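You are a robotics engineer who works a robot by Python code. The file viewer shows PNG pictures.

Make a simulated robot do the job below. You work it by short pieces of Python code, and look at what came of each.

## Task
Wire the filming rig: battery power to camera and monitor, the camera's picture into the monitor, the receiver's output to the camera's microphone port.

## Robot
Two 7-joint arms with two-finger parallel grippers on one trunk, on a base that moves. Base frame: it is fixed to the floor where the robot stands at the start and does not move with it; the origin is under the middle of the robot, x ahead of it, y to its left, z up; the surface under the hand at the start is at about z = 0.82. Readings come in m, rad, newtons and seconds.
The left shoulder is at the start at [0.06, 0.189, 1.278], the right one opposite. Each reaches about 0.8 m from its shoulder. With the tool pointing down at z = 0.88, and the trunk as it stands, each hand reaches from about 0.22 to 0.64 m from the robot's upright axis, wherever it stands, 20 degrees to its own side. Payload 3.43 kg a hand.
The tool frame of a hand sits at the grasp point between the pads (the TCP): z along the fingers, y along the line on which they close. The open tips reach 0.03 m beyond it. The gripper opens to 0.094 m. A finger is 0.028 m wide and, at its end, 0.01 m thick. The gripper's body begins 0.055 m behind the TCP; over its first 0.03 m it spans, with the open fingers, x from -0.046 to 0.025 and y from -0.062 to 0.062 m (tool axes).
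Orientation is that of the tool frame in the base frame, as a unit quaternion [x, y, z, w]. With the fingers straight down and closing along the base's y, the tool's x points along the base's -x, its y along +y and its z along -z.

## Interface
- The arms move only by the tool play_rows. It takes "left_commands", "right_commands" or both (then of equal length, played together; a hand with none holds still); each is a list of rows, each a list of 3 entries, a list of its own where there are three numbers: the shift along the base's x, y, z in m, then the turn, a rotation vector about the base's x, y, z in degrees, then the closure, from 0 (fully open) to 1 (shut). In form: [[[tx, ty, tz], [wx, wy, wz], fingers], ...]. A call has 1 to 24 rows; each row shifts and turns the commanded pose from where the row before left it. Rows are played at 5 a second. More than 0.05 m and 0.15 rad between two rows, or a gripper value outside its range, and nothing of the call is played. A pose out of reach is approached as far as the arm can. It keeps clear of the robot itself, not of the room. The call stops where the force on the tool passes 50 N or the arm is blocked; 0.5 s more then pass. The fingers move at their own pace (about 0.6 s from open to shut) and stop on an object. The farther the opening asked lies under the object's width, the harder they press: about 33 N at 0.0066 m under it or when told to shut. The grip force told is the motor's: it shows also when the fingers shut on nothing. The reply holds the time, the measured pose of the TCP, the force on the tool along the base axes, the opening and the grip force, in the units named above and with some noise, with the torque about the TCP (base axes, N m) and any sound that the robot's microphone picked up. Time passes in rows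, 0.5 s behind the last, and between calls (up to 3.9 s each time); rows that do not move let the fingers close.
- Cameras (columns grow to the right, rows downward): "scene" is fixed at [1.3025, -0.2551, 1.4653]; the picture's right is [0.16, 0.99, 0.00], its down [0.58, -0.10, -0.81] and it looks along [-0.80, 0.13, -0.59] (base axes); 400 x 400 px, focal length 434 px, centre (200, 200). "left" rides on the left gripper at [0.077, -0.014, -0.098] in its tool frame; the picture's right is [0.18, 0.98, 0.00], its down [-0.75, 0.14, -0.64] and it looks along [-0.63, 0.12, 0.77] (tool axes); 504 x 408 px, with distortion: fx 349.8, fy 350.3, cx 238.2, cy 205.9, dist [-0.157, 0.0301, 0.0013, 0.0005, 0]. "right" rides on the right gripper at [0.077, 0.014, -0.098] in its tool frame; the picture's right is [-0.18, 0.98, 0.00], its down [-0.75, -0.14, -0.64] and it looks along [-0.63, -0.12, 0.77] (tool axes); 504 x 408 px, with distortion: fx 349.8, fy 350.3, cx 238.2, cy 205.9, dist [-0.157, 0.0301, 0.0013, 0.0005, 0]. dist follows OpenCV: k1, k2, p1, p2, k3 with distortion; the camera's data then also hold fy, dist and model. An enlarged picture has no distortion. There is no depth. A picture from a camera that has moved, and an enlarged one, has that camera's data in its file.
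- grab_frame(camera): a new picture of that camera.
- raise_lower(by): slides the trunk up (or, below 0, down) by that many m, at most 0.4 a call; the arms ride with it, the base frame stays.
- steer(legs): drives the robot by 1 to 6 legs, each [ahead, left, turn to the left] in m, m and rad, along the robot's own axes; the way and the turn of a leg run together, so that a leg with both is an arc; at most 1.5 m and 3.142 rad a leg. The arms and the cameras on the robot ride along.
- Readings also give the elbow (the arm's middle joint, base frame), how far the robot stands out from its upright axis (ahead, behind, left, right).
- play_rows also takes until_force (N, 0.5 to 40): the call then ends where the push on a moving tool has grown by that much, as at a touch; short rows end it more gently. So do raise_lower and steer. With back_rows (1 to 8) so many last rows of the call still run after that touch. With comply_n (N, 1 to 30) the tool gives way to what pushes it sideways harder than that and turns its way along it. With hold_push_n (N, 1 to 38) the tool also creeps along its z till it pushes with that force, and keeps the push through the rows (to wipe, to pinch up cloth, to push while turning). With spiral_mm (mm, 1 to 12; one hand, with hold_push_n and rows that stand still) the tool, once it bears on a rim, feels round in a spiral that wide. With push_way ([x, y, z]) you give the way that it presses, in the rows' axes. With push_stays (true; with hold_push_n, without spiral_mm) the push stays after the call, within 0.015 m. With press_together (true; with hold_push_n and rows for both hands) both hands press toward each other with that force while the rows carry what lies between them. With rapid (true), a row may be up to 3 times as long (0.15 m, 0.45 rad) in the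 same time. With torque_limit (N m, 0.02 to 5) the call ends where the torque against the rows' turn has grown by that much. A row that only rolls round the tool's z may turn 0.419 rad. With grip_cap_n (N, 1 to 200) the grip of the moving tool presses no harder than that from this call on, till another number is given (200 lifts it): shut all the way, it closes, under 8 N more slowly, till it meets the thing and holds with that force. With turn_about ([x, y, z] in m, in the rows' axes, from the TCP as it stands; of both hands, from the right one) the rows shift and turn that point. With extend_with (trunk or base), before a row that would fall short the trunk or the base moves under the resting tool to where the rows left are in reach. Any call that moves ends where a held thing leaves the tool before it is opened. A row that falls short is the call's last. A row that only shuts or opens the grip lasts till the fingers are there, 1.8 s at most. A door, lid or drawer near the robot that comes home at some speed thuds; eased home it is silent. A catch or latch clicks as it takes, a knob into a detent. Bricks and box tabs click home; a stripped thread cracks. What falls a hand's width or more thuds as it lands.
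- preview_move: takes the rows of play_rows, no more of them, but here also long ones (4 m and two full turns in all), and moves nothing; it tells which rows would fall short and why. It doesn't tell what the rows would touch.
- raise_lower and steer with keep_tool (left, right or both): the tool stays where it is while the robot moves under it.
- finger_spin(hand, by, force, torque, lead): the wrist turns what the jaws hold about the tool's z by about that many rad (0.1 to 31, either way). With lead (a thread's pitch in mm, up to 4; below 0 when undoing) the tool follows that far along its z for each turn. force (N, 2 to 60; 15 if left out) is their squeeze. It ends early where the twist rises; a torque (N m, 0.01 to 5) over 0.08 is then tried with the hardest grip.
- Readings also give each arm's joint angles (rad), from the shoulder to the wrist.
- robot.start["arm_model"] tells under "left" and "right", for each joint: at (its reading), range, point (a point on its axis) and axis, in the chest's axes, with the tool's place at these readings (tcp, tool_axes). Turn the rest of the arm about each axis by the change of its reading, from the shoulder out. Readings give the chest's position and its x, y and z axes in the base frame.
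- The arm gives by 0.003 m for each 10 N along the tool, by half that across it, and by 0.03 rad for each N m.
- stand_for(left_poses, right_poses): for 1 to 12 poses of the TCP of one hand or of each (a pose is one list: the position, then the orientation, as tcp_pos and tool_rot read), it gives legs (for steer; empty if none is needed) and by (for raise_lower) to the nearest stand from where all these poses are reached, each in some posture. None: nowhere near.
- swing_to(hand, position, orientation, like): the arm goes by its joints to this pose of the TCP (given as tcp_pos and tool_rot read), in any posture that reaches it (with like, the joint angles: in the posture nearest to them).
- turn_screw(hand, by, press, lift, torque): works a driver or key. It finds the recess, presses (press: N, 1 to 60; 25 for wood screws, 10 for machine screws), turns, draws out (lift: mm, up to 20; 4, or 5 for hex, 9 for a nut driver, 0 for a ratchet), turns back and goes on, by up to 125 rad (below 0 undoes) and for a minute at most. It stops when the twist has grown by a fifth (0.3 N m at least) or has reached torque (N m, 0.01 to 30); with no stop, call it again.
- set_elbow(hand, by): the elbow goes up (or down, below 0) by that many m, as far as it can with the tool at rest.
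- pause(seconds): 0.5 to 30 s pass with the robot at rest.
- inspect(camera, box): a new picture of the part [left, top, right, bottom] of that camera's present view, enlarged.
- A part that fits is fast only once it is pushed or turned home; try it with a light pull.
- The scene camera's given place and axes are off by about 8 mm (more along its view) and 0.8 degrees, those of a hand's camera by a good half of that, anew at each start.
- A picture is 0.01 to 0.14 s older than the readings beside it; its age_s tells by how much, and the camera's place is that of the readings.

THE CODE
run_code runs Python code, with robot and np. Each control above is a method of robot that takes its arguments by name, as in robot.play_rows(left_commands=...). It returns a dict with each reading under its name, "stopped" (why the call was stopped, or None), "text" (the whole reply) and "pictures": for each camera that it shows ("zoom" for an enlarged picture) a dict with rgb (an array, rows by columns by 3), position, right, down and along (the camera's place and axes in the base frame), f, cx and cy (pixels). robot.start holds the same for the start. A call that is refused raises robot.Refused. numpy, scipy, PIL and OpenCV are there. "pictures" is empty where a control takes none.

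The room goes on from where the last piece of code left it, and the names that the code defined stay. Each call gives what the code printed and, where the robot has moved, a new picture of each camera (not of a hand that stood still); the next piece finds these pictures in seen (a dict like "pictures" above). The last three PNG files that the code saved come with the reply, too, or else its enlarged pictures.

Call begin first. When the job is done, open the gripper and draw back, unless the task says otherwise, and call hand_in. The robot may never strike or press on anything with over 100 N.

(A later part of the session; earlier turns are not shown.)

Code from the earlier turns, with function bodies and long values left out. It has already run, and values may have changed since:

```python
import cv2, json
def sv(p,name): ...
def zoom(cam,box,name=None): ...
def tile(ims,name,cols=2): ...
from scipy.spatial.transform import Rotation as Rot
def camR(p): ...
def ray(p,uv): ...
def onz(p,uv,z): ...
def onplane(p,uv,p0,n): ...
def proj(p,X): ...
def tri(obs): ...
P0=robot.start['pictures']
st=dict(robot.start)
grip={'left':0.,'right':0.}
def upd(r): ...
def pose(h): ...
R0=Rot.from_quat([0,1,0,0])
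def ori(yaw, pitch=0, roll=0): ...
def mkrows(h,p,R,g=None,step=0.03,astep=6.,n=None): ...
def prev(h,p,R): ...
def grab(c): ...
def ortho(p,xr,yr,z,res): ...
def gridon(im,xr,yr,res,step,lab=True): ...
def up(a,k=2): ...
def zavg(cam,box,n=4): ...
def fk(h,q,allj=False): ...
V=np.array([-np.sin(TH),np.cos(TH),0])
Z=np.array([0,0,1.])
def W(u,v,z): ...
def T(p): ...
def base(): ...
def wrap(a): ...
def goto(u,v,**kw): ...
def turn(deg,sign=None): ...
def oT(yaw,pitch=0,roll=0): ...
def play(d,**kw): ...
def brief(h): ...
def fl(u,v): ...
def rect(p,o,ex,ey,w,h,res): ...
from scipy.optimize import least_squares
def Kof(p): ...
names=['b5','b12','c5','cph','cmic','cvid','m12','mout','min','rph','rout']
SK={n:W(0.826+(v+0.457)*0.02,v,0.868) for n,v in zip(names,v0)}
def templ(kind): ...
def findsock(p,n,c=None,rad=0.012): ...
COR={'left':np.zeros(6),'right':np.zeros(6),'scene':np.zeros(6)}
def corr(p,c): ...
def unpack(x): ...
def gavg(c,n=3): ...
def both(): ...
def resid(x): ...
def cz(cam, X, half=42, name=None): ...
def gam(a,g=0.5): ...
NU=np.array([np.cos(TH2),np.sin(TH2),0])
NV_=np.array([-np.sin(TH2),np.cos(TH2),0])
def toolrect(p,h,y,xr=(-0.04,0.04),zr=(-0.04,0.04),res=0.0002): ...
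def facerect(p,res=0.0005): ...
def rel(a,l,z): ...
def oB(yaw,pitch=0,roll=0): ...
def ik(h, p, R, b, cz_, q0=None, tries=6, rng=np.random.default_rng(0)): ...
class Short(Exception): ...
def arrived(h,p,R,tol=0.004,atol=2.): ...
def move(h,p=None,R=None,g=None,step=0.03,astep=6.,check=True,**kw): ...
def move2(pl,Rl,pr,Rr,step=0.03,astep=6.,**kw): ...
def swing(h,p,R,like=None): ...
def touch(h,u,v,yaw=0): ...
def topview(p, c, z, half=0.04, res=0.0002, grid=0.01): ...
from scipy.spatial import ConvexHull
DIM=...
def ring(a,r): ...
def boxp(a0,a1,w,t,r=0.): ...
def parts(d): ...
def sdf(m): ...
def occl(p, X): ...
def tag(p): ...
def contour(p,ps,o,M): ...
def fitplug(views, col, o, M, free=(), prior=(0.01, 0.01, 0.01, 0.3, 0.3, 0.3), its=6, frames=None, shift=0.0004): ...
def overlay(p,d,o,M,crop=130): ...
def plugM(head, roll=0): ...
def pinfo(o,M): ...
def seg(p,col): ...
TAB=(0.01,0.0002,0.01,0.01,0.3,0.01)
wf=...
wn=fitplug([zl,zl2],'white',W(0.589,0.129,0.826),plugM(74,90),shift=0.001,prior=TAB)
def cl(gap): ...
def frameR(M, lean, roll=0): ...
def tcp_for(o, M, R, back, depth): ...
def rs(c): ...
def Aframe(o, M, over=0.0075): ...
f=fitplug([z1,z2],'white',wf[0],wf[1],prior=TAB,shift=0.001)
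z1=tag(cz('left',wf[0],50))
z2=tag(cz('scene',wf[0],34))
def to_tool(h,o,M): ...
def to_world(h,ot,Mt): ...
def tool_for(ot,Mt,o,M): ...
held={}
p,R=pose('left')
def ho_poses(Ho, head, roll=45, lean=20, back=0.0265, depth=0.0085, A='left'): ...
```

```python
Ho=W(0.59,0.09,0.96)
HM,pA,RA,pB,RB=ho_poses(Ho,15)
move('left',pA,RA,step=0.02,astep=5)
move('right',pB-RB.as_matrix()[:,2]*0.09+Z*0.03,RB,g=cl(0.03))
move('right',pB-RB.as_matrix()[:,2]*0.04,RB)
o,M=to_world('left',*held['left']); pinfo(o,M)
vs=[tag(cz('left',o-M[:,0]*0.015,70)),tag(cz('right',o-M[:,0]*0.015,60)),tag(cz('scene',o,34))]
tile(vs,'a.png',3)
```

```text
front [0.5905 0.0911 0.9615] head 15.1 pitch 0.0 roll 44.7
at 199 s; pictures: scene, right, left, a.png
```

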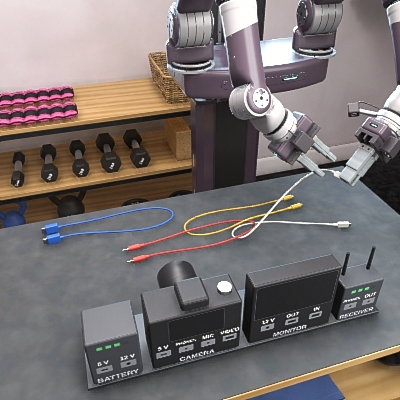

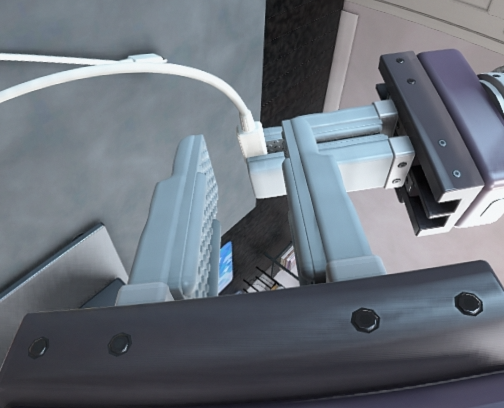

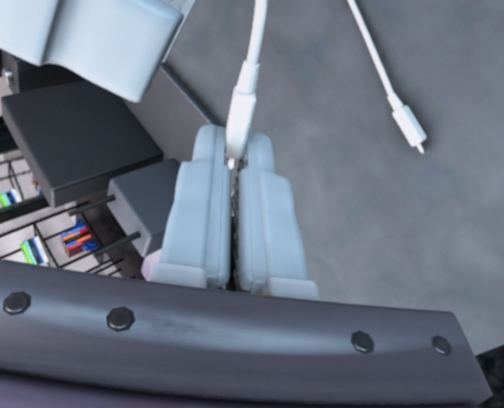

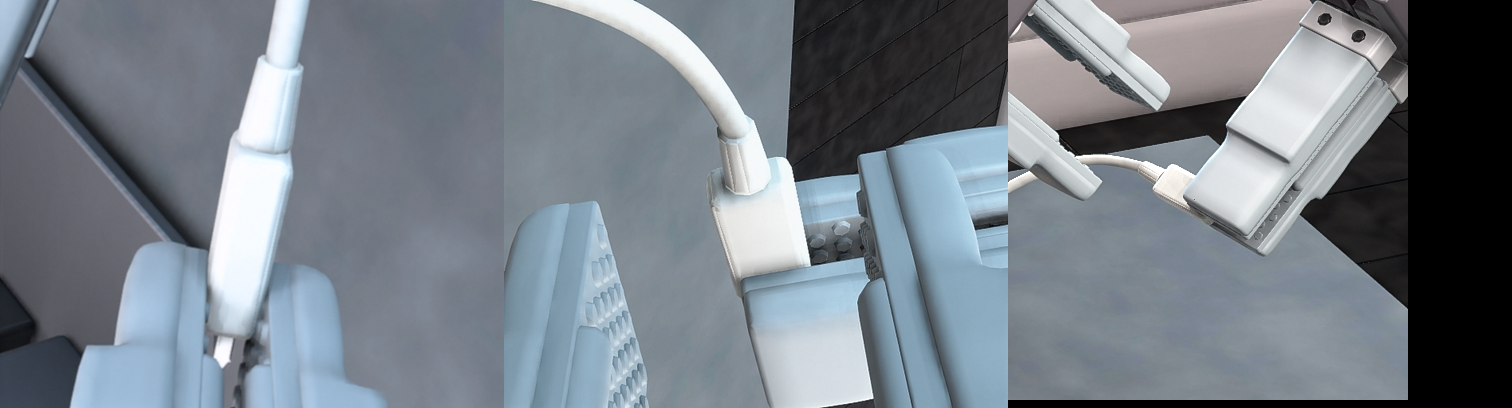

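```python
def seg(p,col):
    a=cv2.GaussianBlur(p['rgb'],(0,0),0.8).astype(np.float32); r,g,b=a[...,0],a[...,1],a[...,2]
    if col=='white':
        m=a.mean(2); return m>p.get('thr',np.median(m)+28)
    if col=='yellow': return (np.minimum(r,g*1.2)-b)>40
    if col=='red': return (r-np.maximum(g,b))>35
    if col=='blue': return ((b-r)>70)
vs[0]['thr']=175; vs[1]['thr']=175; vs[2]['thr']=175
pre=[overlay(v,DIM['white'],o,M,160) for v in vs]
f=fitplug(vs,'white',o,M,shift=0.001,prior=(0.003,0.003,0.003,0.03,0.03,0.1)); pinfo(*f[:2])
tile(pre+f[3],'a.png',3)
```

```text
fit: pts [126, 81, 42] rms mm 0.21 shifts mm [[-0.3, -0.1, -1.1], [0.4, -0.3, 1.3], [0.1, 0.3, -0.0]] {}
front [0.5921 0.0902 0.9629] head 15.9 pitch 1.4 roll 46.8
at 199 s; pictures: a.png
```

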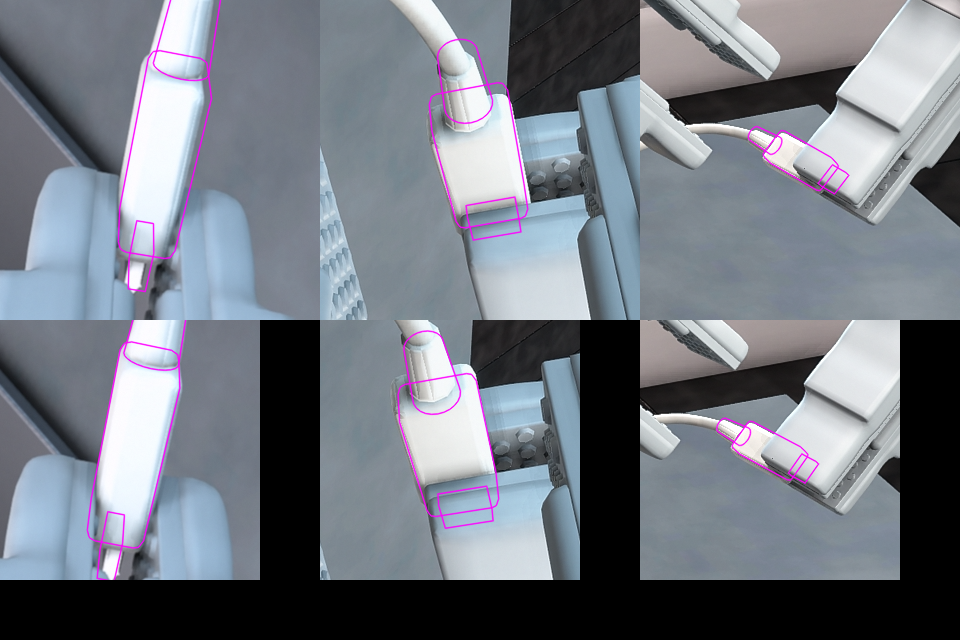

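```python
DIM['white'].update(L=0.0245,W=0.0122,T=0.0072,r1=0.0033,r2=0.0026,rl=0.010)
o=(o+f[0])/2
def hold(h,g,n=1): return play({h:[[[0,0,0],[0,0,0],float(g)]]*n})
Mh=M.copy()
RB=frameR(Mh,20,0); pB=tcp_for(o,Mh,RB,0.0262,0.0085)
r=move('right',pB,RB,g=cl(0.024),step=0.008,until_force=3); brief('right'); print(T(pB))
tile([cz('right',o,70),cz('scene',o,34)],'a.png',2)
```

```text
right uvz [0.5619 0.0674 0.9791] z [ 0.163  0.728 -0.666] x [-0.969 -0.008 -0.246] F [-0.1  0.   0.4] gap 0.0238 gf 0.1 q [-0.06  0.67  0.52  1.46  1.39  0.82 -1.24]
[0.5626 0.0682 0.9765]
at 201 s; pictures: scene, right, a.png
```

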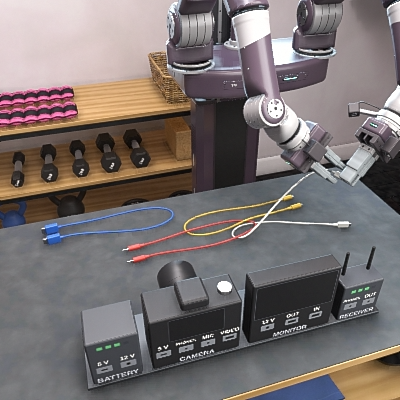

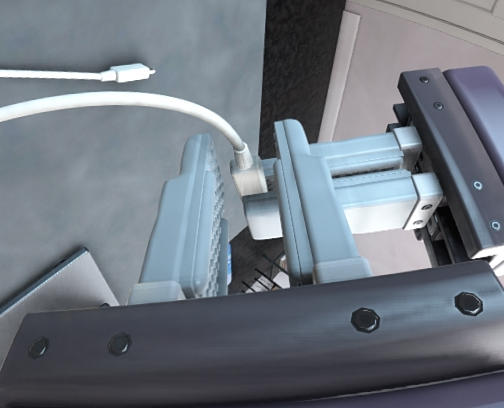

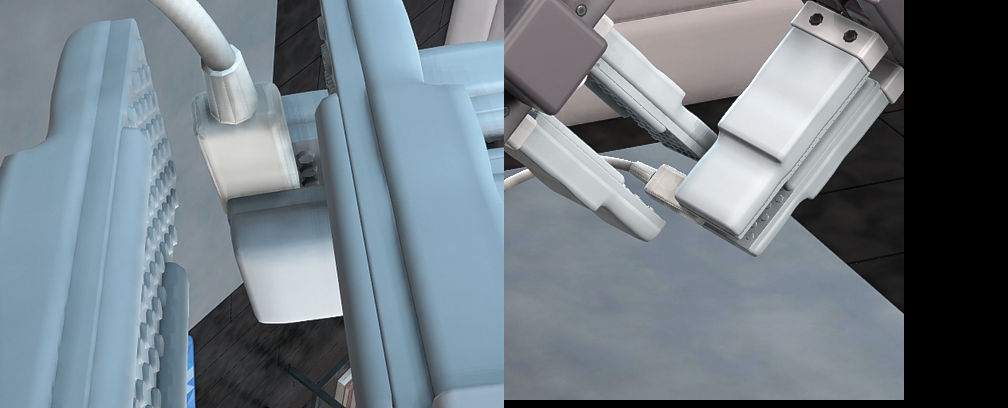

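```python
def shift(h,d,n=1,**kw): return play({h:[[list(map(float,np.array(d)/n)),[0,0,0],grip[h]]]*n},**kw)
shift('right',(pB-pose('right')[0])*0.6); brief('right')
hold('right',cl(0.016)); hold('right',1.0,2); brief('right'); brief('left')
held['right']=to_tool('right',o,Mh); print(held['right'])
tile([cz('right',o,70),cz('scene',o,34)],'a.png',2)
```

```text
right uvz [0.5643 0.068  0.9769] z [ 0.163  0.728 -0.666] x [-0.969 -0.008 -0.246] F [ 0.1 -0.9  0.2] gap 0.0238 gf 0.1 q [-0.06  0.68  0.52  1.46  1.39  0.82 -1.24]
TXT ['left_mean force: [-0.04, -0.2, -0.38]', 'right_mean force: [-0.16, -0.21, -0.23]']
TXT ['left_mean force: [0.02, 0.33, -0.35]', 'right_mean force: [0.06, -0.65, 0.17]']
right uvz [0.5642 0.0692 0.9768] z [ 0.155  0.724 -0.672] x [-0.971 -0.016 -0.24 ] F [ 0.1 -0.9  0.1] gap 0.0118 gf 32.9 q [-0.06  0.68  0.51  1.45  1.38  0.81 -1.22]
left uvz [0.5929 0.1098 0.9807] z [ 0.186 -0.687 -0.702] x [-0.965 -0.262  0.   ] F [-0.2 -0.4  0.2] gap 0.0067 gf 33.1 q [-0.05  0.71  0.51  1.34  1.27  0.79 -0.74]
(array([-0.0231, -0.0005,  0.0295]), array([[-0.9412,  0.0003, -0.3378],
       [ 0.0016,  1.    , -0.0034],
       [ 0.3378, -0.0038, -0.9412]]))
at 204 s; pictures: scene, right, a.png
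```

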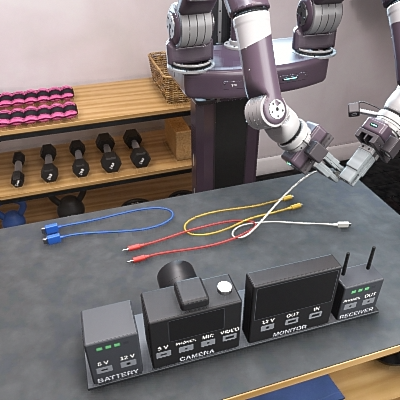

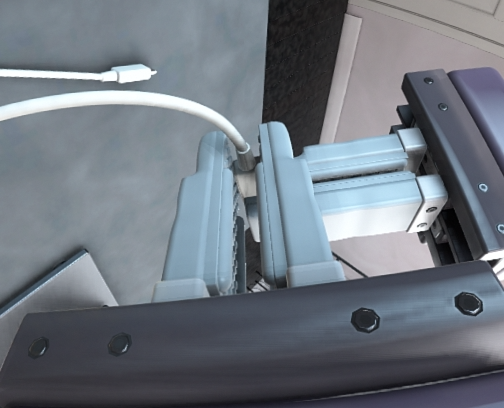

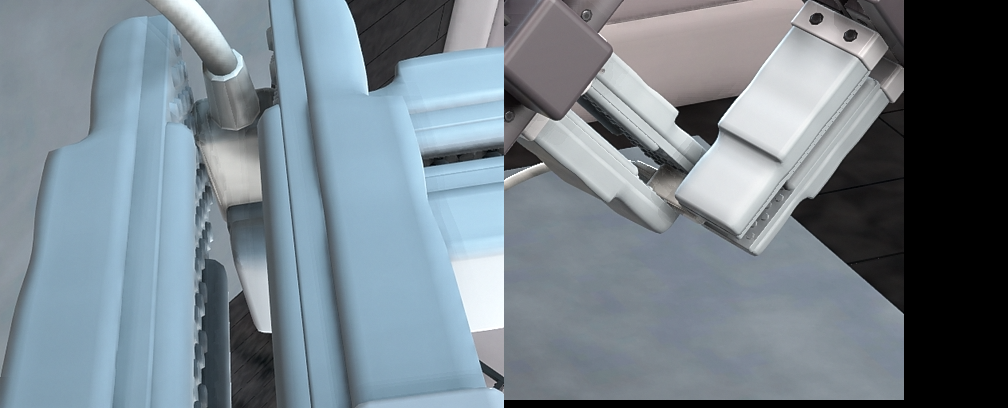

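```python
hold('left',cl(0.018),2)
p,R=pose('left')
move('left',p-R.as_matrix()[:,2]*0.03+Mh[:,0]*0.01,R,step=0.01); brief('right')
held.pop('left',None)
move('left',W(0.56,0.26,1.03),oT(0,0),g=cl(0.05))
o,M=to_world('right',*held['right'])
p,R=tool_for(*held['right'],W(0.58,0.06,0.97),plugM(70,0))
move('right',p,R,step=0.02,astep=5)
o,M=to_world('right',*held['right']); pinfo(o,M)
vs=[tag(cz('right',o-M[:,0]*0.015,70)),tag(cz('scene',o-M[:,0]*0.01,34))]
tile(vs+[overlay(v,DIM['white'],o,M,200) for v in vs],'a.png',2)
```

```text
TXT ['left_mean force: [-0.04, 0.06, -0.15]', 'right_mean force: [-0.23, -0.51, -0.23]']
right uvz [0.5643 0.0694 0.9768] z [ 0.154  0.726 -0.67 ] x [-0.97  -0.017 -0.241] F [-0.9 -0.3 -0.4] gap 0.0118 gf 33.1 q [-0.06  0.68  0.51  1.45  1.38  0.82 -1.22]
front [0.5798 0.0578 0.9705] head 70.3 pitch 0.3 roll -0.2
at 211 s; pictures: scene, right, left, a.png
```

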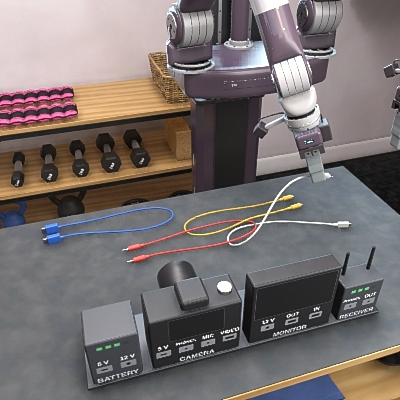

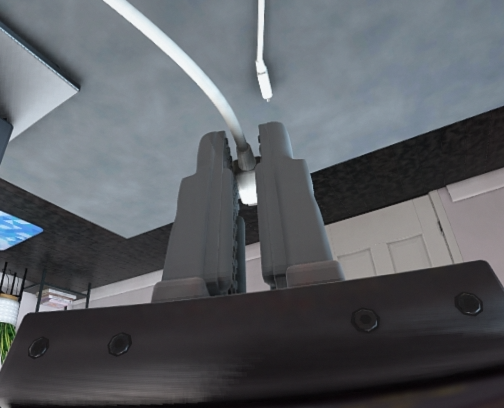

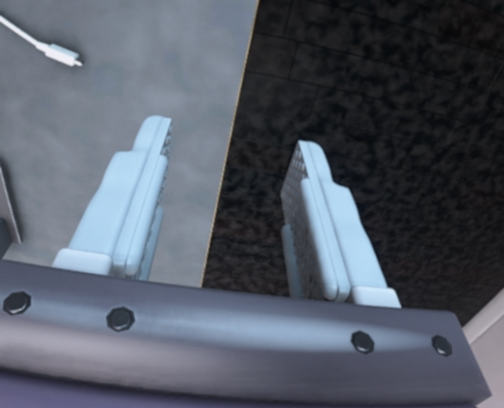

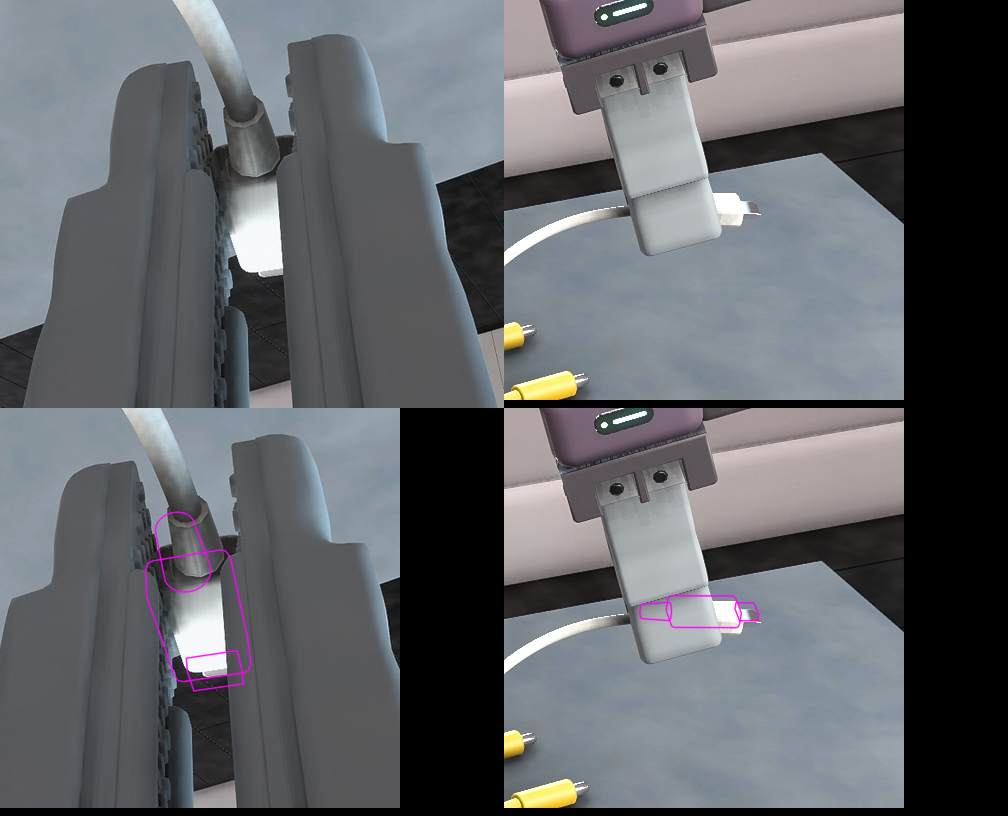

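```python
MOUNT={'left':np.array([0.077,-0.014,-0.098]),'right':np.array([0.077,0.014,-0.098])}
MR={}
for h in MOUNT:
    MR[h]=Rot.from_matrix([Rot.from_quat(robot.start[h+'_tool_rot']).as_matrix().T@camR(P0[h]),pose(h)[1].as_matrix().T@camR(grab(h))]).mean().as_matrix()
def toolcam(h,p):
    # the same picture with the camera's data in the tool frame (free of reading noise)
    q=dict(p); q['position']=MOUNT[h].copy(); q['right'],q['down'],q['along']=MR[h].T
    q=corr(q,COR[h]); q['hands']=[(np.zeros(3),np.eye(3),st[h+'_finger_gap'])]; return q
def intool(h,p):
    # another camera's picture, expressed in this hand's tool frame
    t,R=pose(h); Rm=R.as_matrix(); q=dict(p); q['position']=Rm.T@(p['position']-t)
    for k in('right','down','along'): q[k]=Rm.T@p[k]
    q['hands']=[(Rm.T@(a-t),Rm.T@b,g) for a,b,g in p['hands']]; return q
def contour2(p,ps,o,M,use=(0,1,2)):
    hs=[];uvs=[]
    for P_ in ps:
        uv=proj(p,o+P_@M.T); hs.append(ConvexHull(uv)); uvs.append(uv)
    X=[];N=[]
    for k in use:
        v=hs[k].vertices; acc=0; cen=uvs[k][v].mean(0)
        for i,j in zip(v,np.roll(v,-1)):
            e=uvs[k][j]-uvs[k][i]; l=np.linalg.norm(e)
            if l<1e-6: continue
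            n=np.array([e[1],-e[0]])/l
            if n@(uvs[k][i]-cen)<0: n=-n
            while acc<l:
                s=acc/l; acc+=3; q=uvs[k][i]+s*e
                if any((hs[m].equations[:,:2]@q+hs[m].equations[:,2]).max()<2 for m in range(3) if m!=k): continue
                X.append(ps[k][i]*(1-s)+ps[k][j]*s); N.append(n)
            acc-=l
    X=np.array(X);N=np.array(N); Wp=o+X@M.T; uv=proj(p,Wp); H,Wd=p['rgb'].shape[:2]
    ok=~occl(p,Wp)&(uv[:,0]>2)&(uv[:,0]<Wd-3)&(uv[:,1]>2)&(uv[:,1]<H-3)
    return X[ok],N[ok]
def edgefit(views,col,o,M,shifts,prior=(0.002,0.002,0.002,0.01,0.01,0.01),rng=(0.002,0.0015,0.001,0.0006,0.0005),crop=130,use=(0,1,2),free=()):
    d=dict(DIM[col]); nv=len(views); x=np.r_[np.zeros(6+3*nv)]
    IM=[cv2.GaussianBlur(p['rgb'].astype(np.float32),(0,0),1.0) for p in views]; ps=parts(d)
    def un(x): return o+M@x[:3],M@Rot.from_rotvec(x[3:6]).as_matrix(),x[6:].reshape(-1,3)
    for rg in rng:
        oo,MM,sh=un(x); D=[]
        for p,im,s in zip(views,IM,sh):
            X,N=contour2(p,ps,oo+s,MM,use); sc=np.linalg.norm(oo-p['position'])/p['f']
            if len(X)==0: D.append(None); continue
            uv=proj(p,oo+s+X@MM.T); ts=np.arange(-rg/sc-1,rg/sc+1.01,0.5)
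            G=(uv[:,None]+ts[None,:,None]*N[:,None]).astype(np.float32)
            C=cv2.remap(im,G[...,0],G[...,1],cv2.INTER_LINEAR,borderMode=cv2.BORDER_REPLICATE)
            g=np.linalg.norm(np.gradient(C,axis=1),axis=2)*np.exp(-0.5*(ts*sc/rg)**2)
            k=g.argmax(1); w=np.clip(g.max(1)/5,0,1)
            D.append((X,N,uv+ts[k][:,None]*N,w,sc))
        def res(x):
            oo,MM,sh=un(x); out=[]
            for p,dd,s in zip(views,D,sh):
                if dd is None: continue
                X,N,tg,w,sc=dd; e=((proj(p,oo+s+X@MM.T)-tg)*N).sum(1)*sc/0.0002; c=max(1,rg/0.0007)
                out.append(0.5*w*np.sign(e)*c*np.sqrt(np.log1p((e/c)**2)))
            return np.concatenate(out+[x[:6]/np.array(prior),(sh/np.array(shifts)[:,None]).ravel()])
        s=least_squares(res,x,x_scale=np.r_[[.001]*3,[.05]*3,[.001]*(3*nv)],max_nfev=15); x=s.x
    oo,MM,sh=un(x)
    print('edge pts',[0 if a is None else len(a[0]) for a in D],'d mm',(x[:3]*1000).round(1),'rot deg',np.degrees(x[3:6]).round(1),'shifts',(sh*1000).round(1).tolist())
    return oo,MM,d,[overlay(p,d,oo+s_,MM,crop) for p,s_ in zip(views,sh)]
ot,Mt=held['right']; Mt=(R0.inv()*Rot.from_euler('y',20,degrees=True)).as_matrix(); print(Mt)
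tv=[toolcam('right',vs[0]),intool('right',vs[1])]
f=edgefit(tv,'white',ot,Mt,[1e-5,0.0015],crop=150); print(f[0])
tile([up(a) for a in f[3]],'a.png',2)
```

```text
[[-0.9397 -0.     -0.342 ]
 [ 0.      1.     -0.    ]
 [ 0.342   0.     -0.9397]]
edge pts [64, 30] d mm [-1.3 -0.4 -2.1] rot deg [ 0.  -0.2  0. ] shifts [[0.0, 0.0, 0.0], [-1.9, -0.4, 0.5]]
[-0.0212 -0.0009  0.031 ]
at 211 s; pictures: a.png
```

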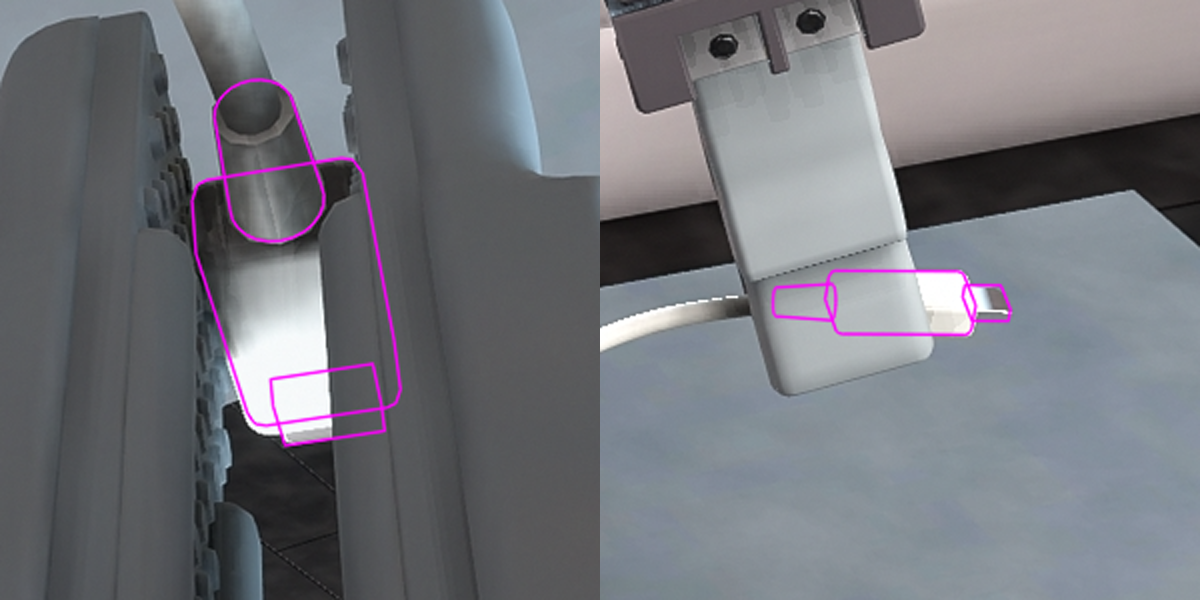

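```python
held['right']=(np.array([-0.0218,-0.0009,0.0314]),Mt)
p,R=tool_for(*held['right'],W(0.60,-0.07,1.06),plugM(45,0))
move('right',p,R,step=0.02,astep=5)
z2=tag(cz('scene',wn[0],34))
f=fitplug([z2],'white',wn[0],wn[1],prior=TAB,shift=0.0003); pinfo(*f[:2])
p,R=Aframe(*f[:2])
move('left',p+Z*0.10,R,g=cl(0.024))
z1=tag(cz('left',f[0],60))
tile([z1,z2]+f[3],'a.png',3)
```

```text
fit: pts [57] rms mm 0.13 shifts mm [[0.0, -0.0, 0.0]] {}
front [0.5904 0.1289 0.8261] head 73.5 pitch -0.1 roll 90.3
at 217 s; pictures: scene, right, left, a.png
```

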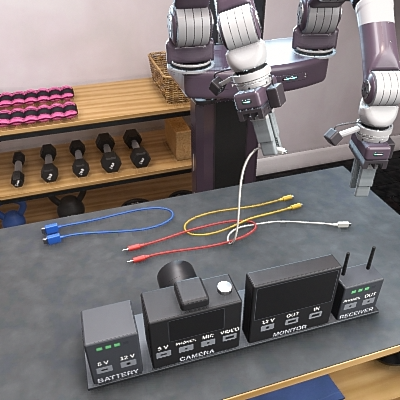

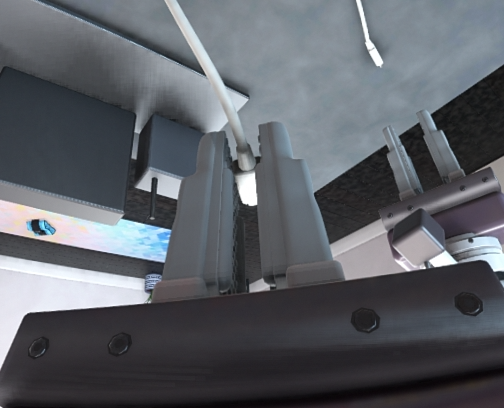

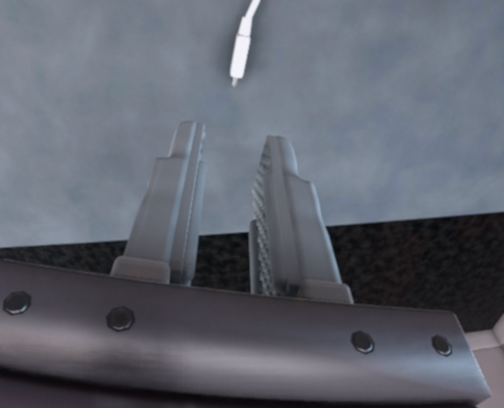

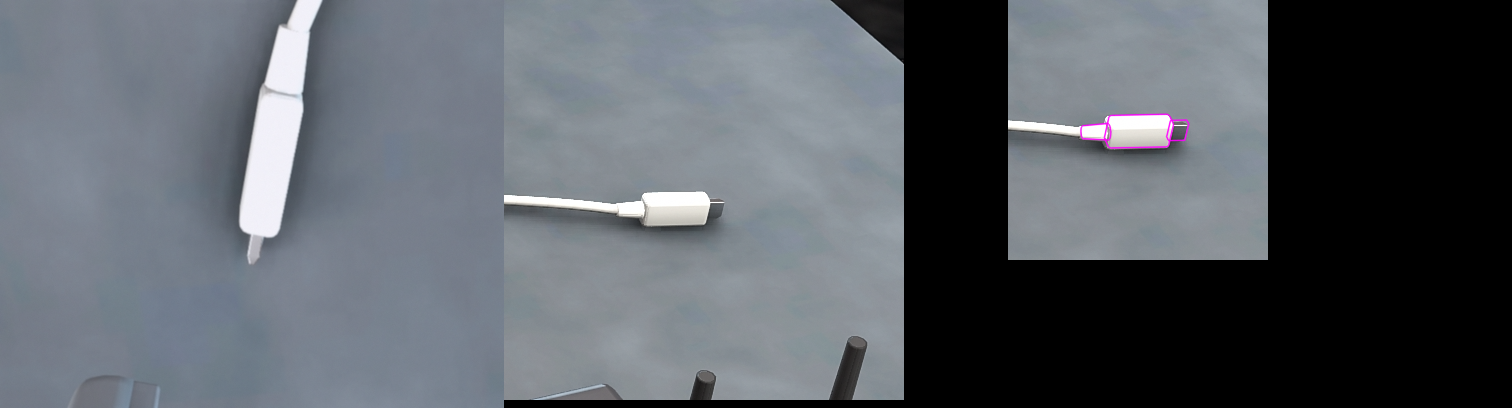

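```python
def pick_nose(h,col,o,M,gap,thick,over=0.0075,zt=0.8512):
    p,R=Aframe(o,M,over); p[2]=zt
    move(h,p+Z*0.028,R,g=cl(gap))
    z1=tag(cz(h,o,60)); z2=tag(cz('scene',o,34))
    f=fitplug([z1,z2],col,o,M,prior=(0.003,0.0002,0.003,0.01,0.05,0.01),shift=0.001); pinfo(*f[:2])
    if np.linalg.norm(f[0]-o)>0.004: raise Short('plug not where expected')
    p,R=Aframe(*f[:2],over); p[2]=zt
    r=move(h,p,R,step=0.004,until_force=4); brief(h)
    hold(h,cl(thick+0.006)); hold(h,1.0,2); brief(h)
    held[h]=to_tool(h,f[0],f[1]); print(held[h][0])
    tile([cz(h,o,60),cz('scene',o,34)],'a.png',2)
pick_nose('left','white',f[0],f[1],0.024,0.007)
```

```text
fit: pts [156, 55] rms mm 0.20 shifts mm [[-0.0, -0.1, 2.2], [0.0, 0.1, -0.0]] {}
front [0.5906 0.1283 0.8261] head 72.5 pitch -0.0 roll 89.0
left uvz [0.5919 0.1363 0.8514] z [-0.002  0.003 -1.   ] x [-0.301 -0.954 -0.003] F [-0.2  0.5 -0.4] gap 0.024 gf 0.2 q [-0.28  1.1   0.3   1.07  0.    0.66  1.53]
TXT ['left_mean force: [0.28, 0.01, -0.08]', 'right_mean force: [-0.16, 0.15, -0.2]']
TXT ['left_mean force: [0.23, -0.22, 0.18]', 'right_mean force: [-0.05, -0.13, -0.11]']
left uvz [0.5918 0.136  0.8515] z [-0.004  0.002 -1.   ] x [-0.301 -0.954 -0.001] F [ 0.5 -0.9  0. ] gap 0.0069 gf 33.2 q [-0.28  1.11  0.3   1.07 -0.    0.66  1.54]
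[ 0.0077 -0.0012  0.0253]
at 222 s; pictures: scene, left, a.png
```

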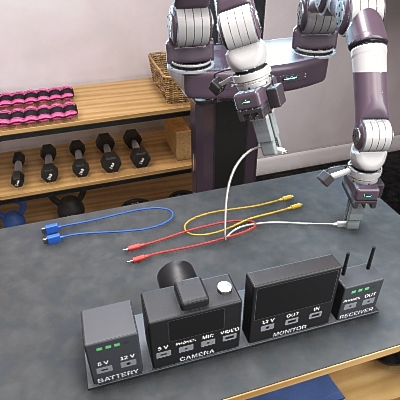

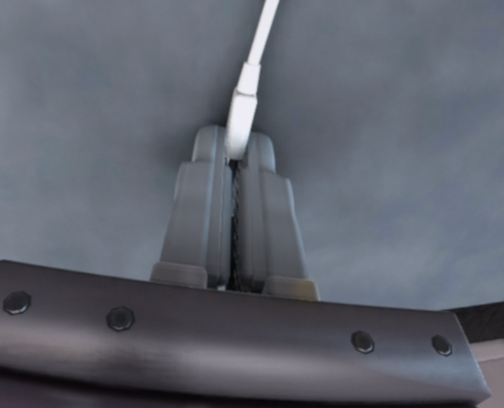

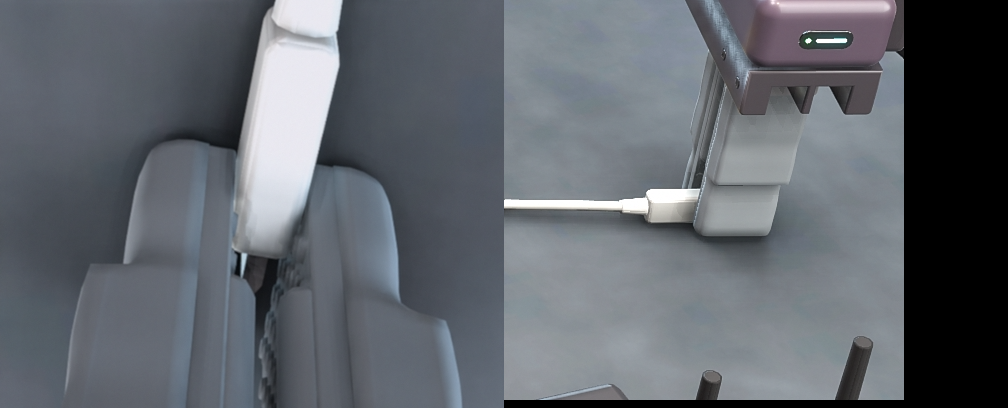

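```python
pl,Rl=pose('left'); pr,Rr_=pose('right')
move2(pl+Z*0.04,Rl,pr+V*0.03-Z*0.04,Rr_,step=0.01)
pl,Rl=pose('left'); pr,Rr_=pose('right')
move2(pl+V*0.13,Rl,pr+V*0.13,Rr_,step=0.01)
zoom('scene',[190,140,400,300],'a.png')
```

```text
at 227 s; pictures: scene, right, left, a.png
```

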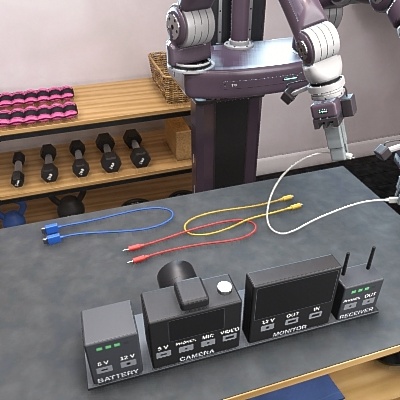

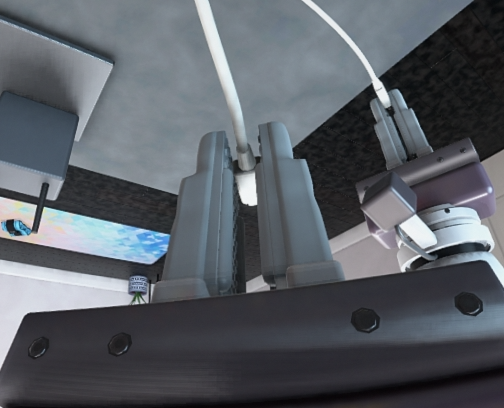

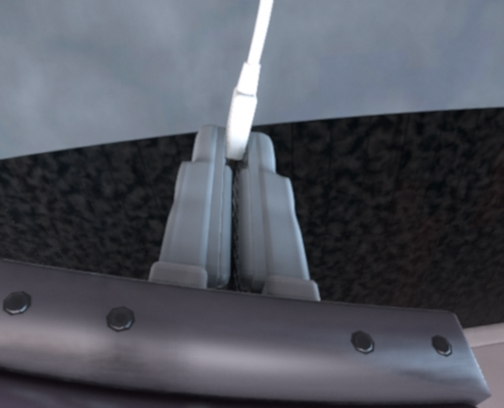

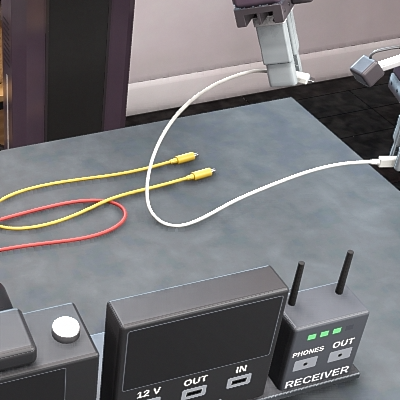

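```python
def carry(z=1.16,half=0.14,a=0.46,lean=20):
    return move2(rel(a,half,z),oB(0,0),rel(a,-half,z),oB(0,lean),step=0.025,astep=5)
pl,Rl=pose('left'); pr,Rr_=pose('right')
move2(W(0.56,0.27,1.02),oT(45),W(0.56,0.03,1.06),oT(30,20),step=0.025,astep=5)
r=upd(robot.raise_lower(by=0.1))
carry()
zoom('scene',[150,40,400,290],'a.png'); brief('left');brief('right'); print(st['chest position'])
```

```text
left uvz [0.5086 0.2284 1.1602] z [-0.    -0.004 -1.   ] x [-1.    -0.005  0.   ] F [ 0.3  0.2 -0.2] gap 0.0069 gf 32.6 q [-0.1   0.36  0.34  1.66  0.01  0.78  0.1 ]
right uvz [ 0.5105 -0.0514  1.16  ] z [ 0.338  0.003 -0.941] x [-0.941 -0.009 -0.338] F [-0.7  0.1 -0.4] gap 0.0117 gf 33.3 q [-0.16  0.21  0.37  1.95 -0.2   0.27  0.34]
[0.0409, 0.0867, 1.2873]
at 233 s; pictures: scene, right, left, a.png
```

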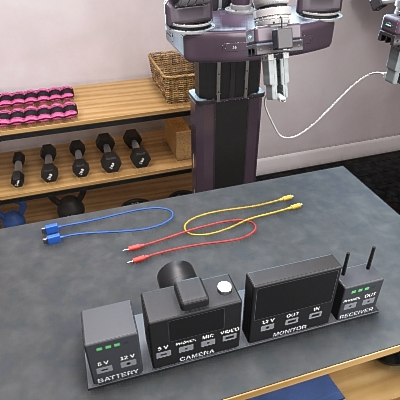

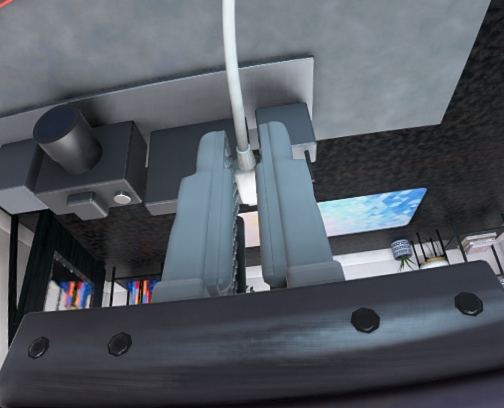

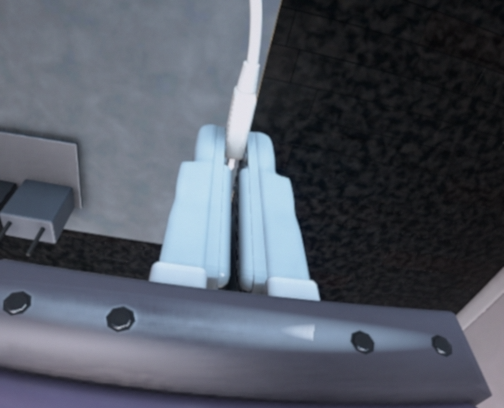

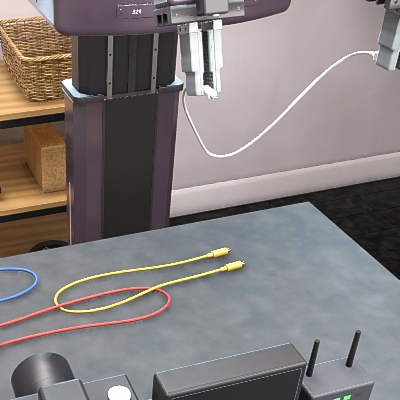

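```python
def chk(r):
    if r['stopped']: raise Short(r['stopped'])
def to_front(v,u=1.40):
    chk(goto(0.03,0.9)); chk(goto(1.5,0.9)); chk(turn(180,-1)); chk(goto(1.5,v)); chk(turn(179)); chk(goto(u,v))
to_front(-0.47)
brief('left');brief('right')
```

```text
base uv [0.0272 0.898 ] hd 0.9 stopped None
base uv [1.5034 0.8924] hd 0.6 stopped None
base uv [1.5029 0.8917] hd -178.7 stopped None
base uv [ 1.4742 -0.4535] hd 179.6 stopped None
base uv [ 1.4742 -0.4535] hd 179.1 stopped None
base uv [ 1.4039 -0.4686] hd 179.0 stopped None
left uvz [ 0.9396 -0.6041  1.1597] z [ 0.002  0.006 -1.   ] x [ 1.    -0.017  0.002] F [ 0.6 -0.3 -0.6] gap 0.0069 gf 33.0 q [-0.11  0.36  0.34  1.66  0.01  0.78  0.1 ]
right uvz [ 0.945  -0.3236  1.1608] z [-0.34   0.003 -0.941] x [ 0.94  -0.013 -0.34 ] F [-0.3 -0.6 -0.6] gap 0.0117 gf 32.3 q [-0.16  0.21  0.37  1.96 -0.2   0.27  0.34]
at 264 s; pictures: scene, right, left
```

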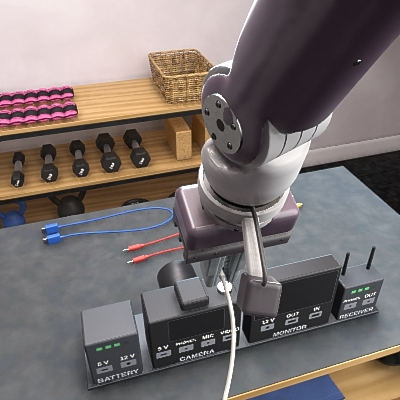

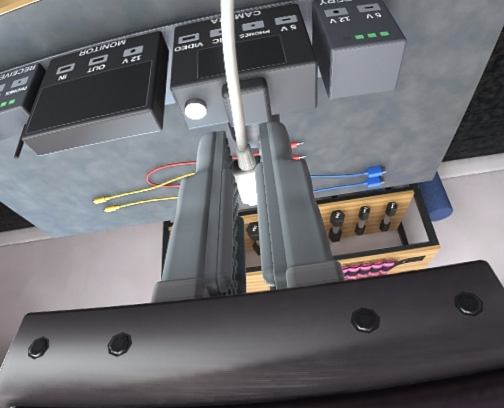

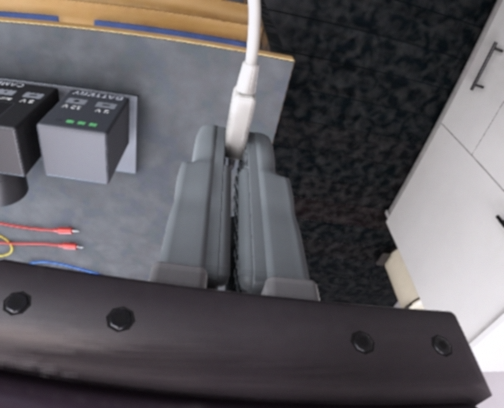

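```python
MS=np.stack([-NU,-NV_,Z],1)   # plug frame at insertion
def at_sock(h,n,dist,dv=0,dz=0):
    return tool_for(*held[h],SK[n]+NU*dist+NV_*dv+Z*dz,MS)
r=upd(robot.raise_lower(by=-0.12))
p,R=at_sock('right','c5',0.07,0,0.04)
move2(W(0.95,-0.56,0.97),oT(150,15),p,R,step=0.025,astep=5)
p,R=at_sock('right','c5',0.04)
move2(W(0.93,-0.52,0.92),oT(125,25),p,R,step=0.015,astep=5)
def survey(cam,ns=names,rad=0.005,pr=True,p=None):
    p=p or tag(corr(grab(cam),COR[cam])); out={}
    for n in ns:
        cs=np.array([SK[n]+NV_*a+Z*b for a in(-0.014,0,0.014) for b in(-0.009,0.009)])
        if occl(p,cs).any(): continue
        uv,s,X=findsock(p,n,rad=rad)
        if s>0.88: out[n]=X-SK[n]
    if pr: print(cam,{n:(T(d)[1:]*1000).round(1).tolist() for n,d in out.items()})
    return out
survey('left');survey('right');survey('scene')
```

```text
left {}
right {'b5': [0.6, -1.0], 'cvid': [-0.3, -1.5]}
scene {'b5': [0.1, -0.0]}
at 272 s; pictures: scene, right, left
```

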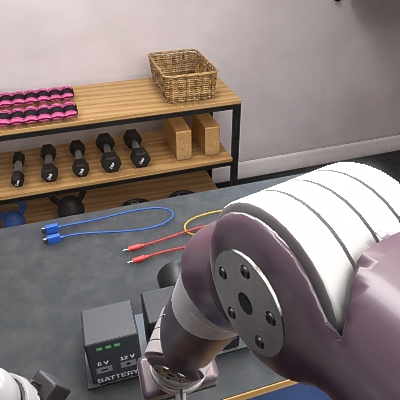

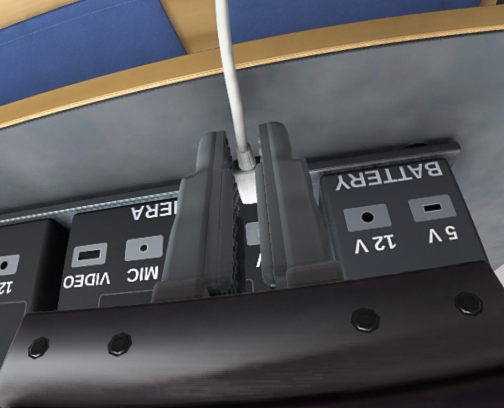

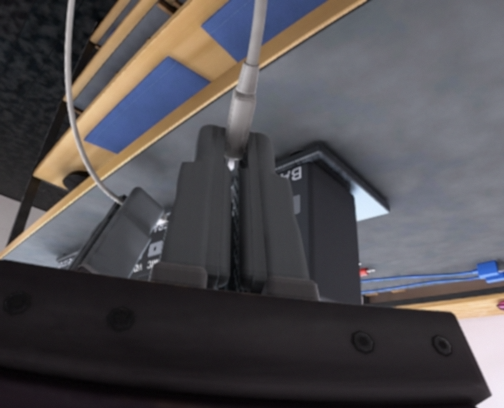

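```python
def worldcam(h,p):
    # own picture placed by TCP reading + fixed mount
    t,R=pose(h); q=dict(p); Rc=camR(p); Rm=Rc@MR[h].T
    q['position']=t+Rm@MOUNT[h]; q=corr(q,COR[h]); return tag(q),t,Rm
def locate(h,pr=True,ns=names):
    p,t,Rm=worldcam(h,grab(h)); ob=[]
    for n in ns:
        if occl(p,SK[n][None]).any(): continue
        uv,s,X=findsock(p,n,rad=0.005)
        if s>0.93: ob.append((n,uv))
    if not ob: raise Short('no sockets seen')
    def rs(d):
        q=dict(p); q['position']=p['position']+d
        return np.r_[((proj(q,np.array([SK[n] for n,_ in ob]))-np.array([u for _,u in ob]))/0.25).ravel(),d/0.001]
    s=least_squares(rs,np.zeros(3),x_scale=0.001,loss='soft_l1')
    if pr: print(h,'seen',[n for n,_ in ob],'offset mm',(T(s.x)*1000).round(1),'res px',(s.fun[:-3]*0.25).round(1))
    return t+s.x,Rm,s.x
def tiperr(h,n,col,pr=True):
    t,Rm,d=locate(h,pr); ot,Mt=held[h]; o=t+Rm@ot; M=Rm@Mt; tip=o+M[:,0]*DIM[col]['tl']
    e=np.array([NU,NV_,Z])@(tip-SK[n]); w=Rot.from_matrix(MS@M.T).as_rotvec()
    if pr: print('tip from socket (out,side,up) mm',(e*1000).round(1),'turn needed deg',np.degrees(T(w)).round(1))
    return e,w,tip-t
def align(h,n,col,dist,dv=0,dz=0):
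    e,w,arm=tiperr(h,n,col)
    d=NU*(dist-e[0])+NV_*(dv-e[1])+Z*(dz-e[2])-np.cross(w,arm); k=max(1,int(np.ceil(np.linalg.norm(d)/0.005)))
    return play({h:[[list(map(float,d/k)),list(map(float,np.degrees(w)/k)),grip[h]]]*k},until_force=4)
move('left',W(0.925,-0.50,0.905),oT(140,32),step=0.015,astep=5)
align('right','c5','white',0.012); align('right','c5','white',0.003); tiperr('right','c5','white')
zl=tag(cz('left',SK['c5']+NU*0.008,40)); zr=tag(cz('right',SK['c5'],50))
tile([zl['rgb'][::-1,::-1],zr['rgb'][::-1,::-1]],'a.png',2)
```

```text
right seen ['b5', 'b12', 'cmic', 'cvid'] offset mm [-0.1 -0.3  2.3] res px [-0.1 -0.3  0.  -0.2  0.3  0.4 -0.2  0.5]
tip from socket (out,side,up) mm [35.   1.3  1.1] turn needed deg [ 0.  -0.1  0.4]
right seen ['b5', 'b12', 'cmic', 'cvid'] offset mm [-0.5 -0.2  1.3] res px [-0.   0.1  0.   0.1  0.1 -0.  -0.2 -0.1]
tip from socket (out,side,up) mm [11.7 -0.3  0.5] turn needed deg [-0.2 -0.  -0.1]
right seen ['b5', 'b12', 'cmic', 'cvid'] offset mm [-0.2 -0.5  0.7] res px [-0.1  0.3  0.1  0.2  0.2 -0.2 -0.3 -0.4]
tip from socket (out,side,up) mm [ 2.9 -0.   0.5] turn needed deg [-0.2  0.1 -0.2]
at 276 s; pictures: scene, right, left, a.png
```

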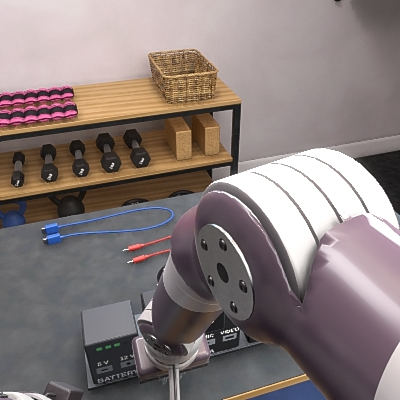

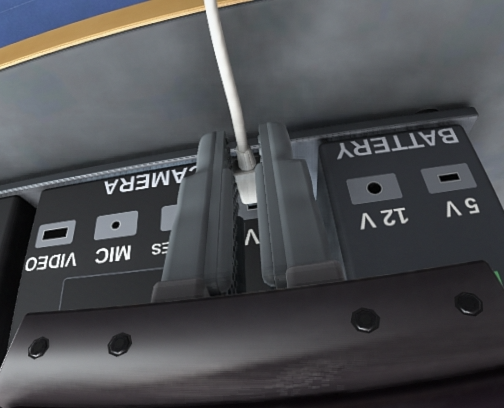

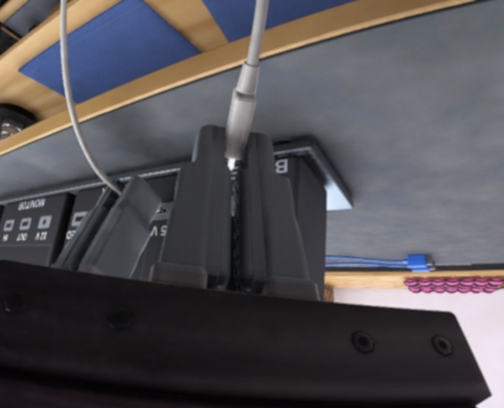

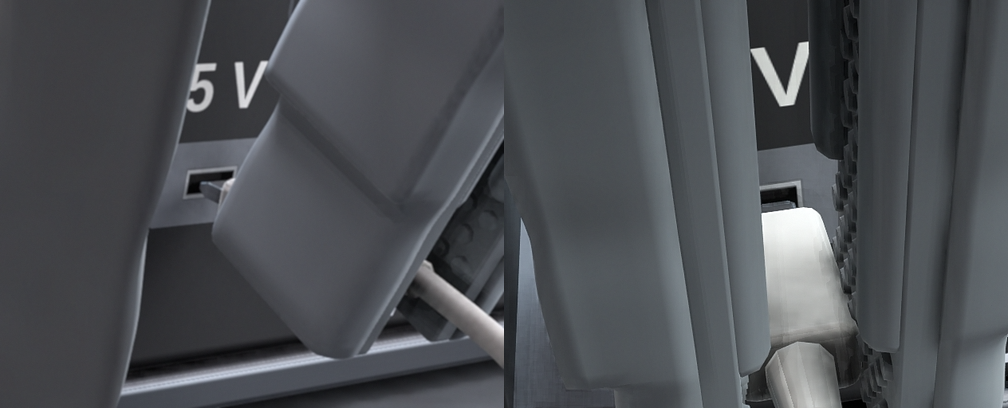

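```python
def rigF(h):
    k=h+'_mean force'; f=np.array(st.get(k,st[h+'_force']),float); return np.array([NU,NV_,Z])@f
def quiet(d,**kw):
    st.pop('left_mean force',None); st.pop('right_mean force',None)
    r=upd(robot.play_rows(**{h+'_commands':v for h,v in d.items()},**kw))
    for h,v in d.items(): grip[h]=v[-1][2]
    extra=[l for l in r['text'].split('\n') if l.split(':')[0] not in robot.start and not l.startswith('at ') and 'joints allow' not in l and 'mean force' not in l]
    if extra: print('TXT',extra)
    return r
def feed(h,n,col,steps,step=0.001,fmax=6,latmax=5):
    for i in range(steps):
        zr=[[0,0,0],[0,0,0],grip[h]]
        r=quiet({h:[[list(map(float,-NU*step)),[0,0,0],grip[h]],zr,zr,zr]})
        F=rigF(h); e,w,_=tiperr(h,n,col,False)
        print(i,'tip mm',(e*1000).round(1),'F',F.round(1),'tq',st[h+'_ft_torque'],'rot',np.degrees(T(w)).round(1))
        if r['stopped'] or abs(F[0])>fmax or np.hypot(*F[1:])>latmax: break
def look(n,h='right',o='left'):
    zl=tag(cz(o,SK[n]+NU*0.008,40)); zr=tag(cz(h,SK[n],50))
    tile([gam(zl,0.7)[::-1,::-1],gam(zr,0.7)[::-1,::-1]],'a.png',2)
shift('right',-Z*0.0003)
feed('right','c5','white',8); look('c5')
```

```text
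0 tip mm [2.2 0.3 0.2] F [0.2 0.  0.2] tq [-0.01, 0.04, 0.02] rot [-0.1  0.1 -0.1]
1 tip mm [1.4 0.3 0.1] F [ 1.3 -0.3  2.2] tq [-0.02, 0.06, 0.01] rot [-0.1 -0.1 -0.2]
2 tip mm [1.1 0.3 0.2] F [ 1.7 -0.   0.3] tq [-0.01, 0.0, 0.03] rot [-0.1  0.2 -0.1]
3 tip mm [0.3 0.2 0.2] F [ 3.9 -0.5  2. ] tq [-0.02, 0.05, 0.03] rot [-0.1  0.1 -0.2]
4 tip mm [-0.   0.3  0.2] F [ 5.1 -1.   2.3] tq [-0.05, -0.01, 0.0] rot [-0.1  0.1 -0.2]
5 tip mm [-0.1  0.4  0.2] F [ 5.3 -0.6  2.1] tq [0.01, -0.07, 0.03] rot [-0.1  0.1 -0.3]
6 tip mm [-1.1  0.4  0.2] F [ 8.  -0.7  2.1] tq [-0.02, -0.07, 0.05] rot [-0.   0.1 -0.3]
at 283 s; pictures: scene, right, a.png
```

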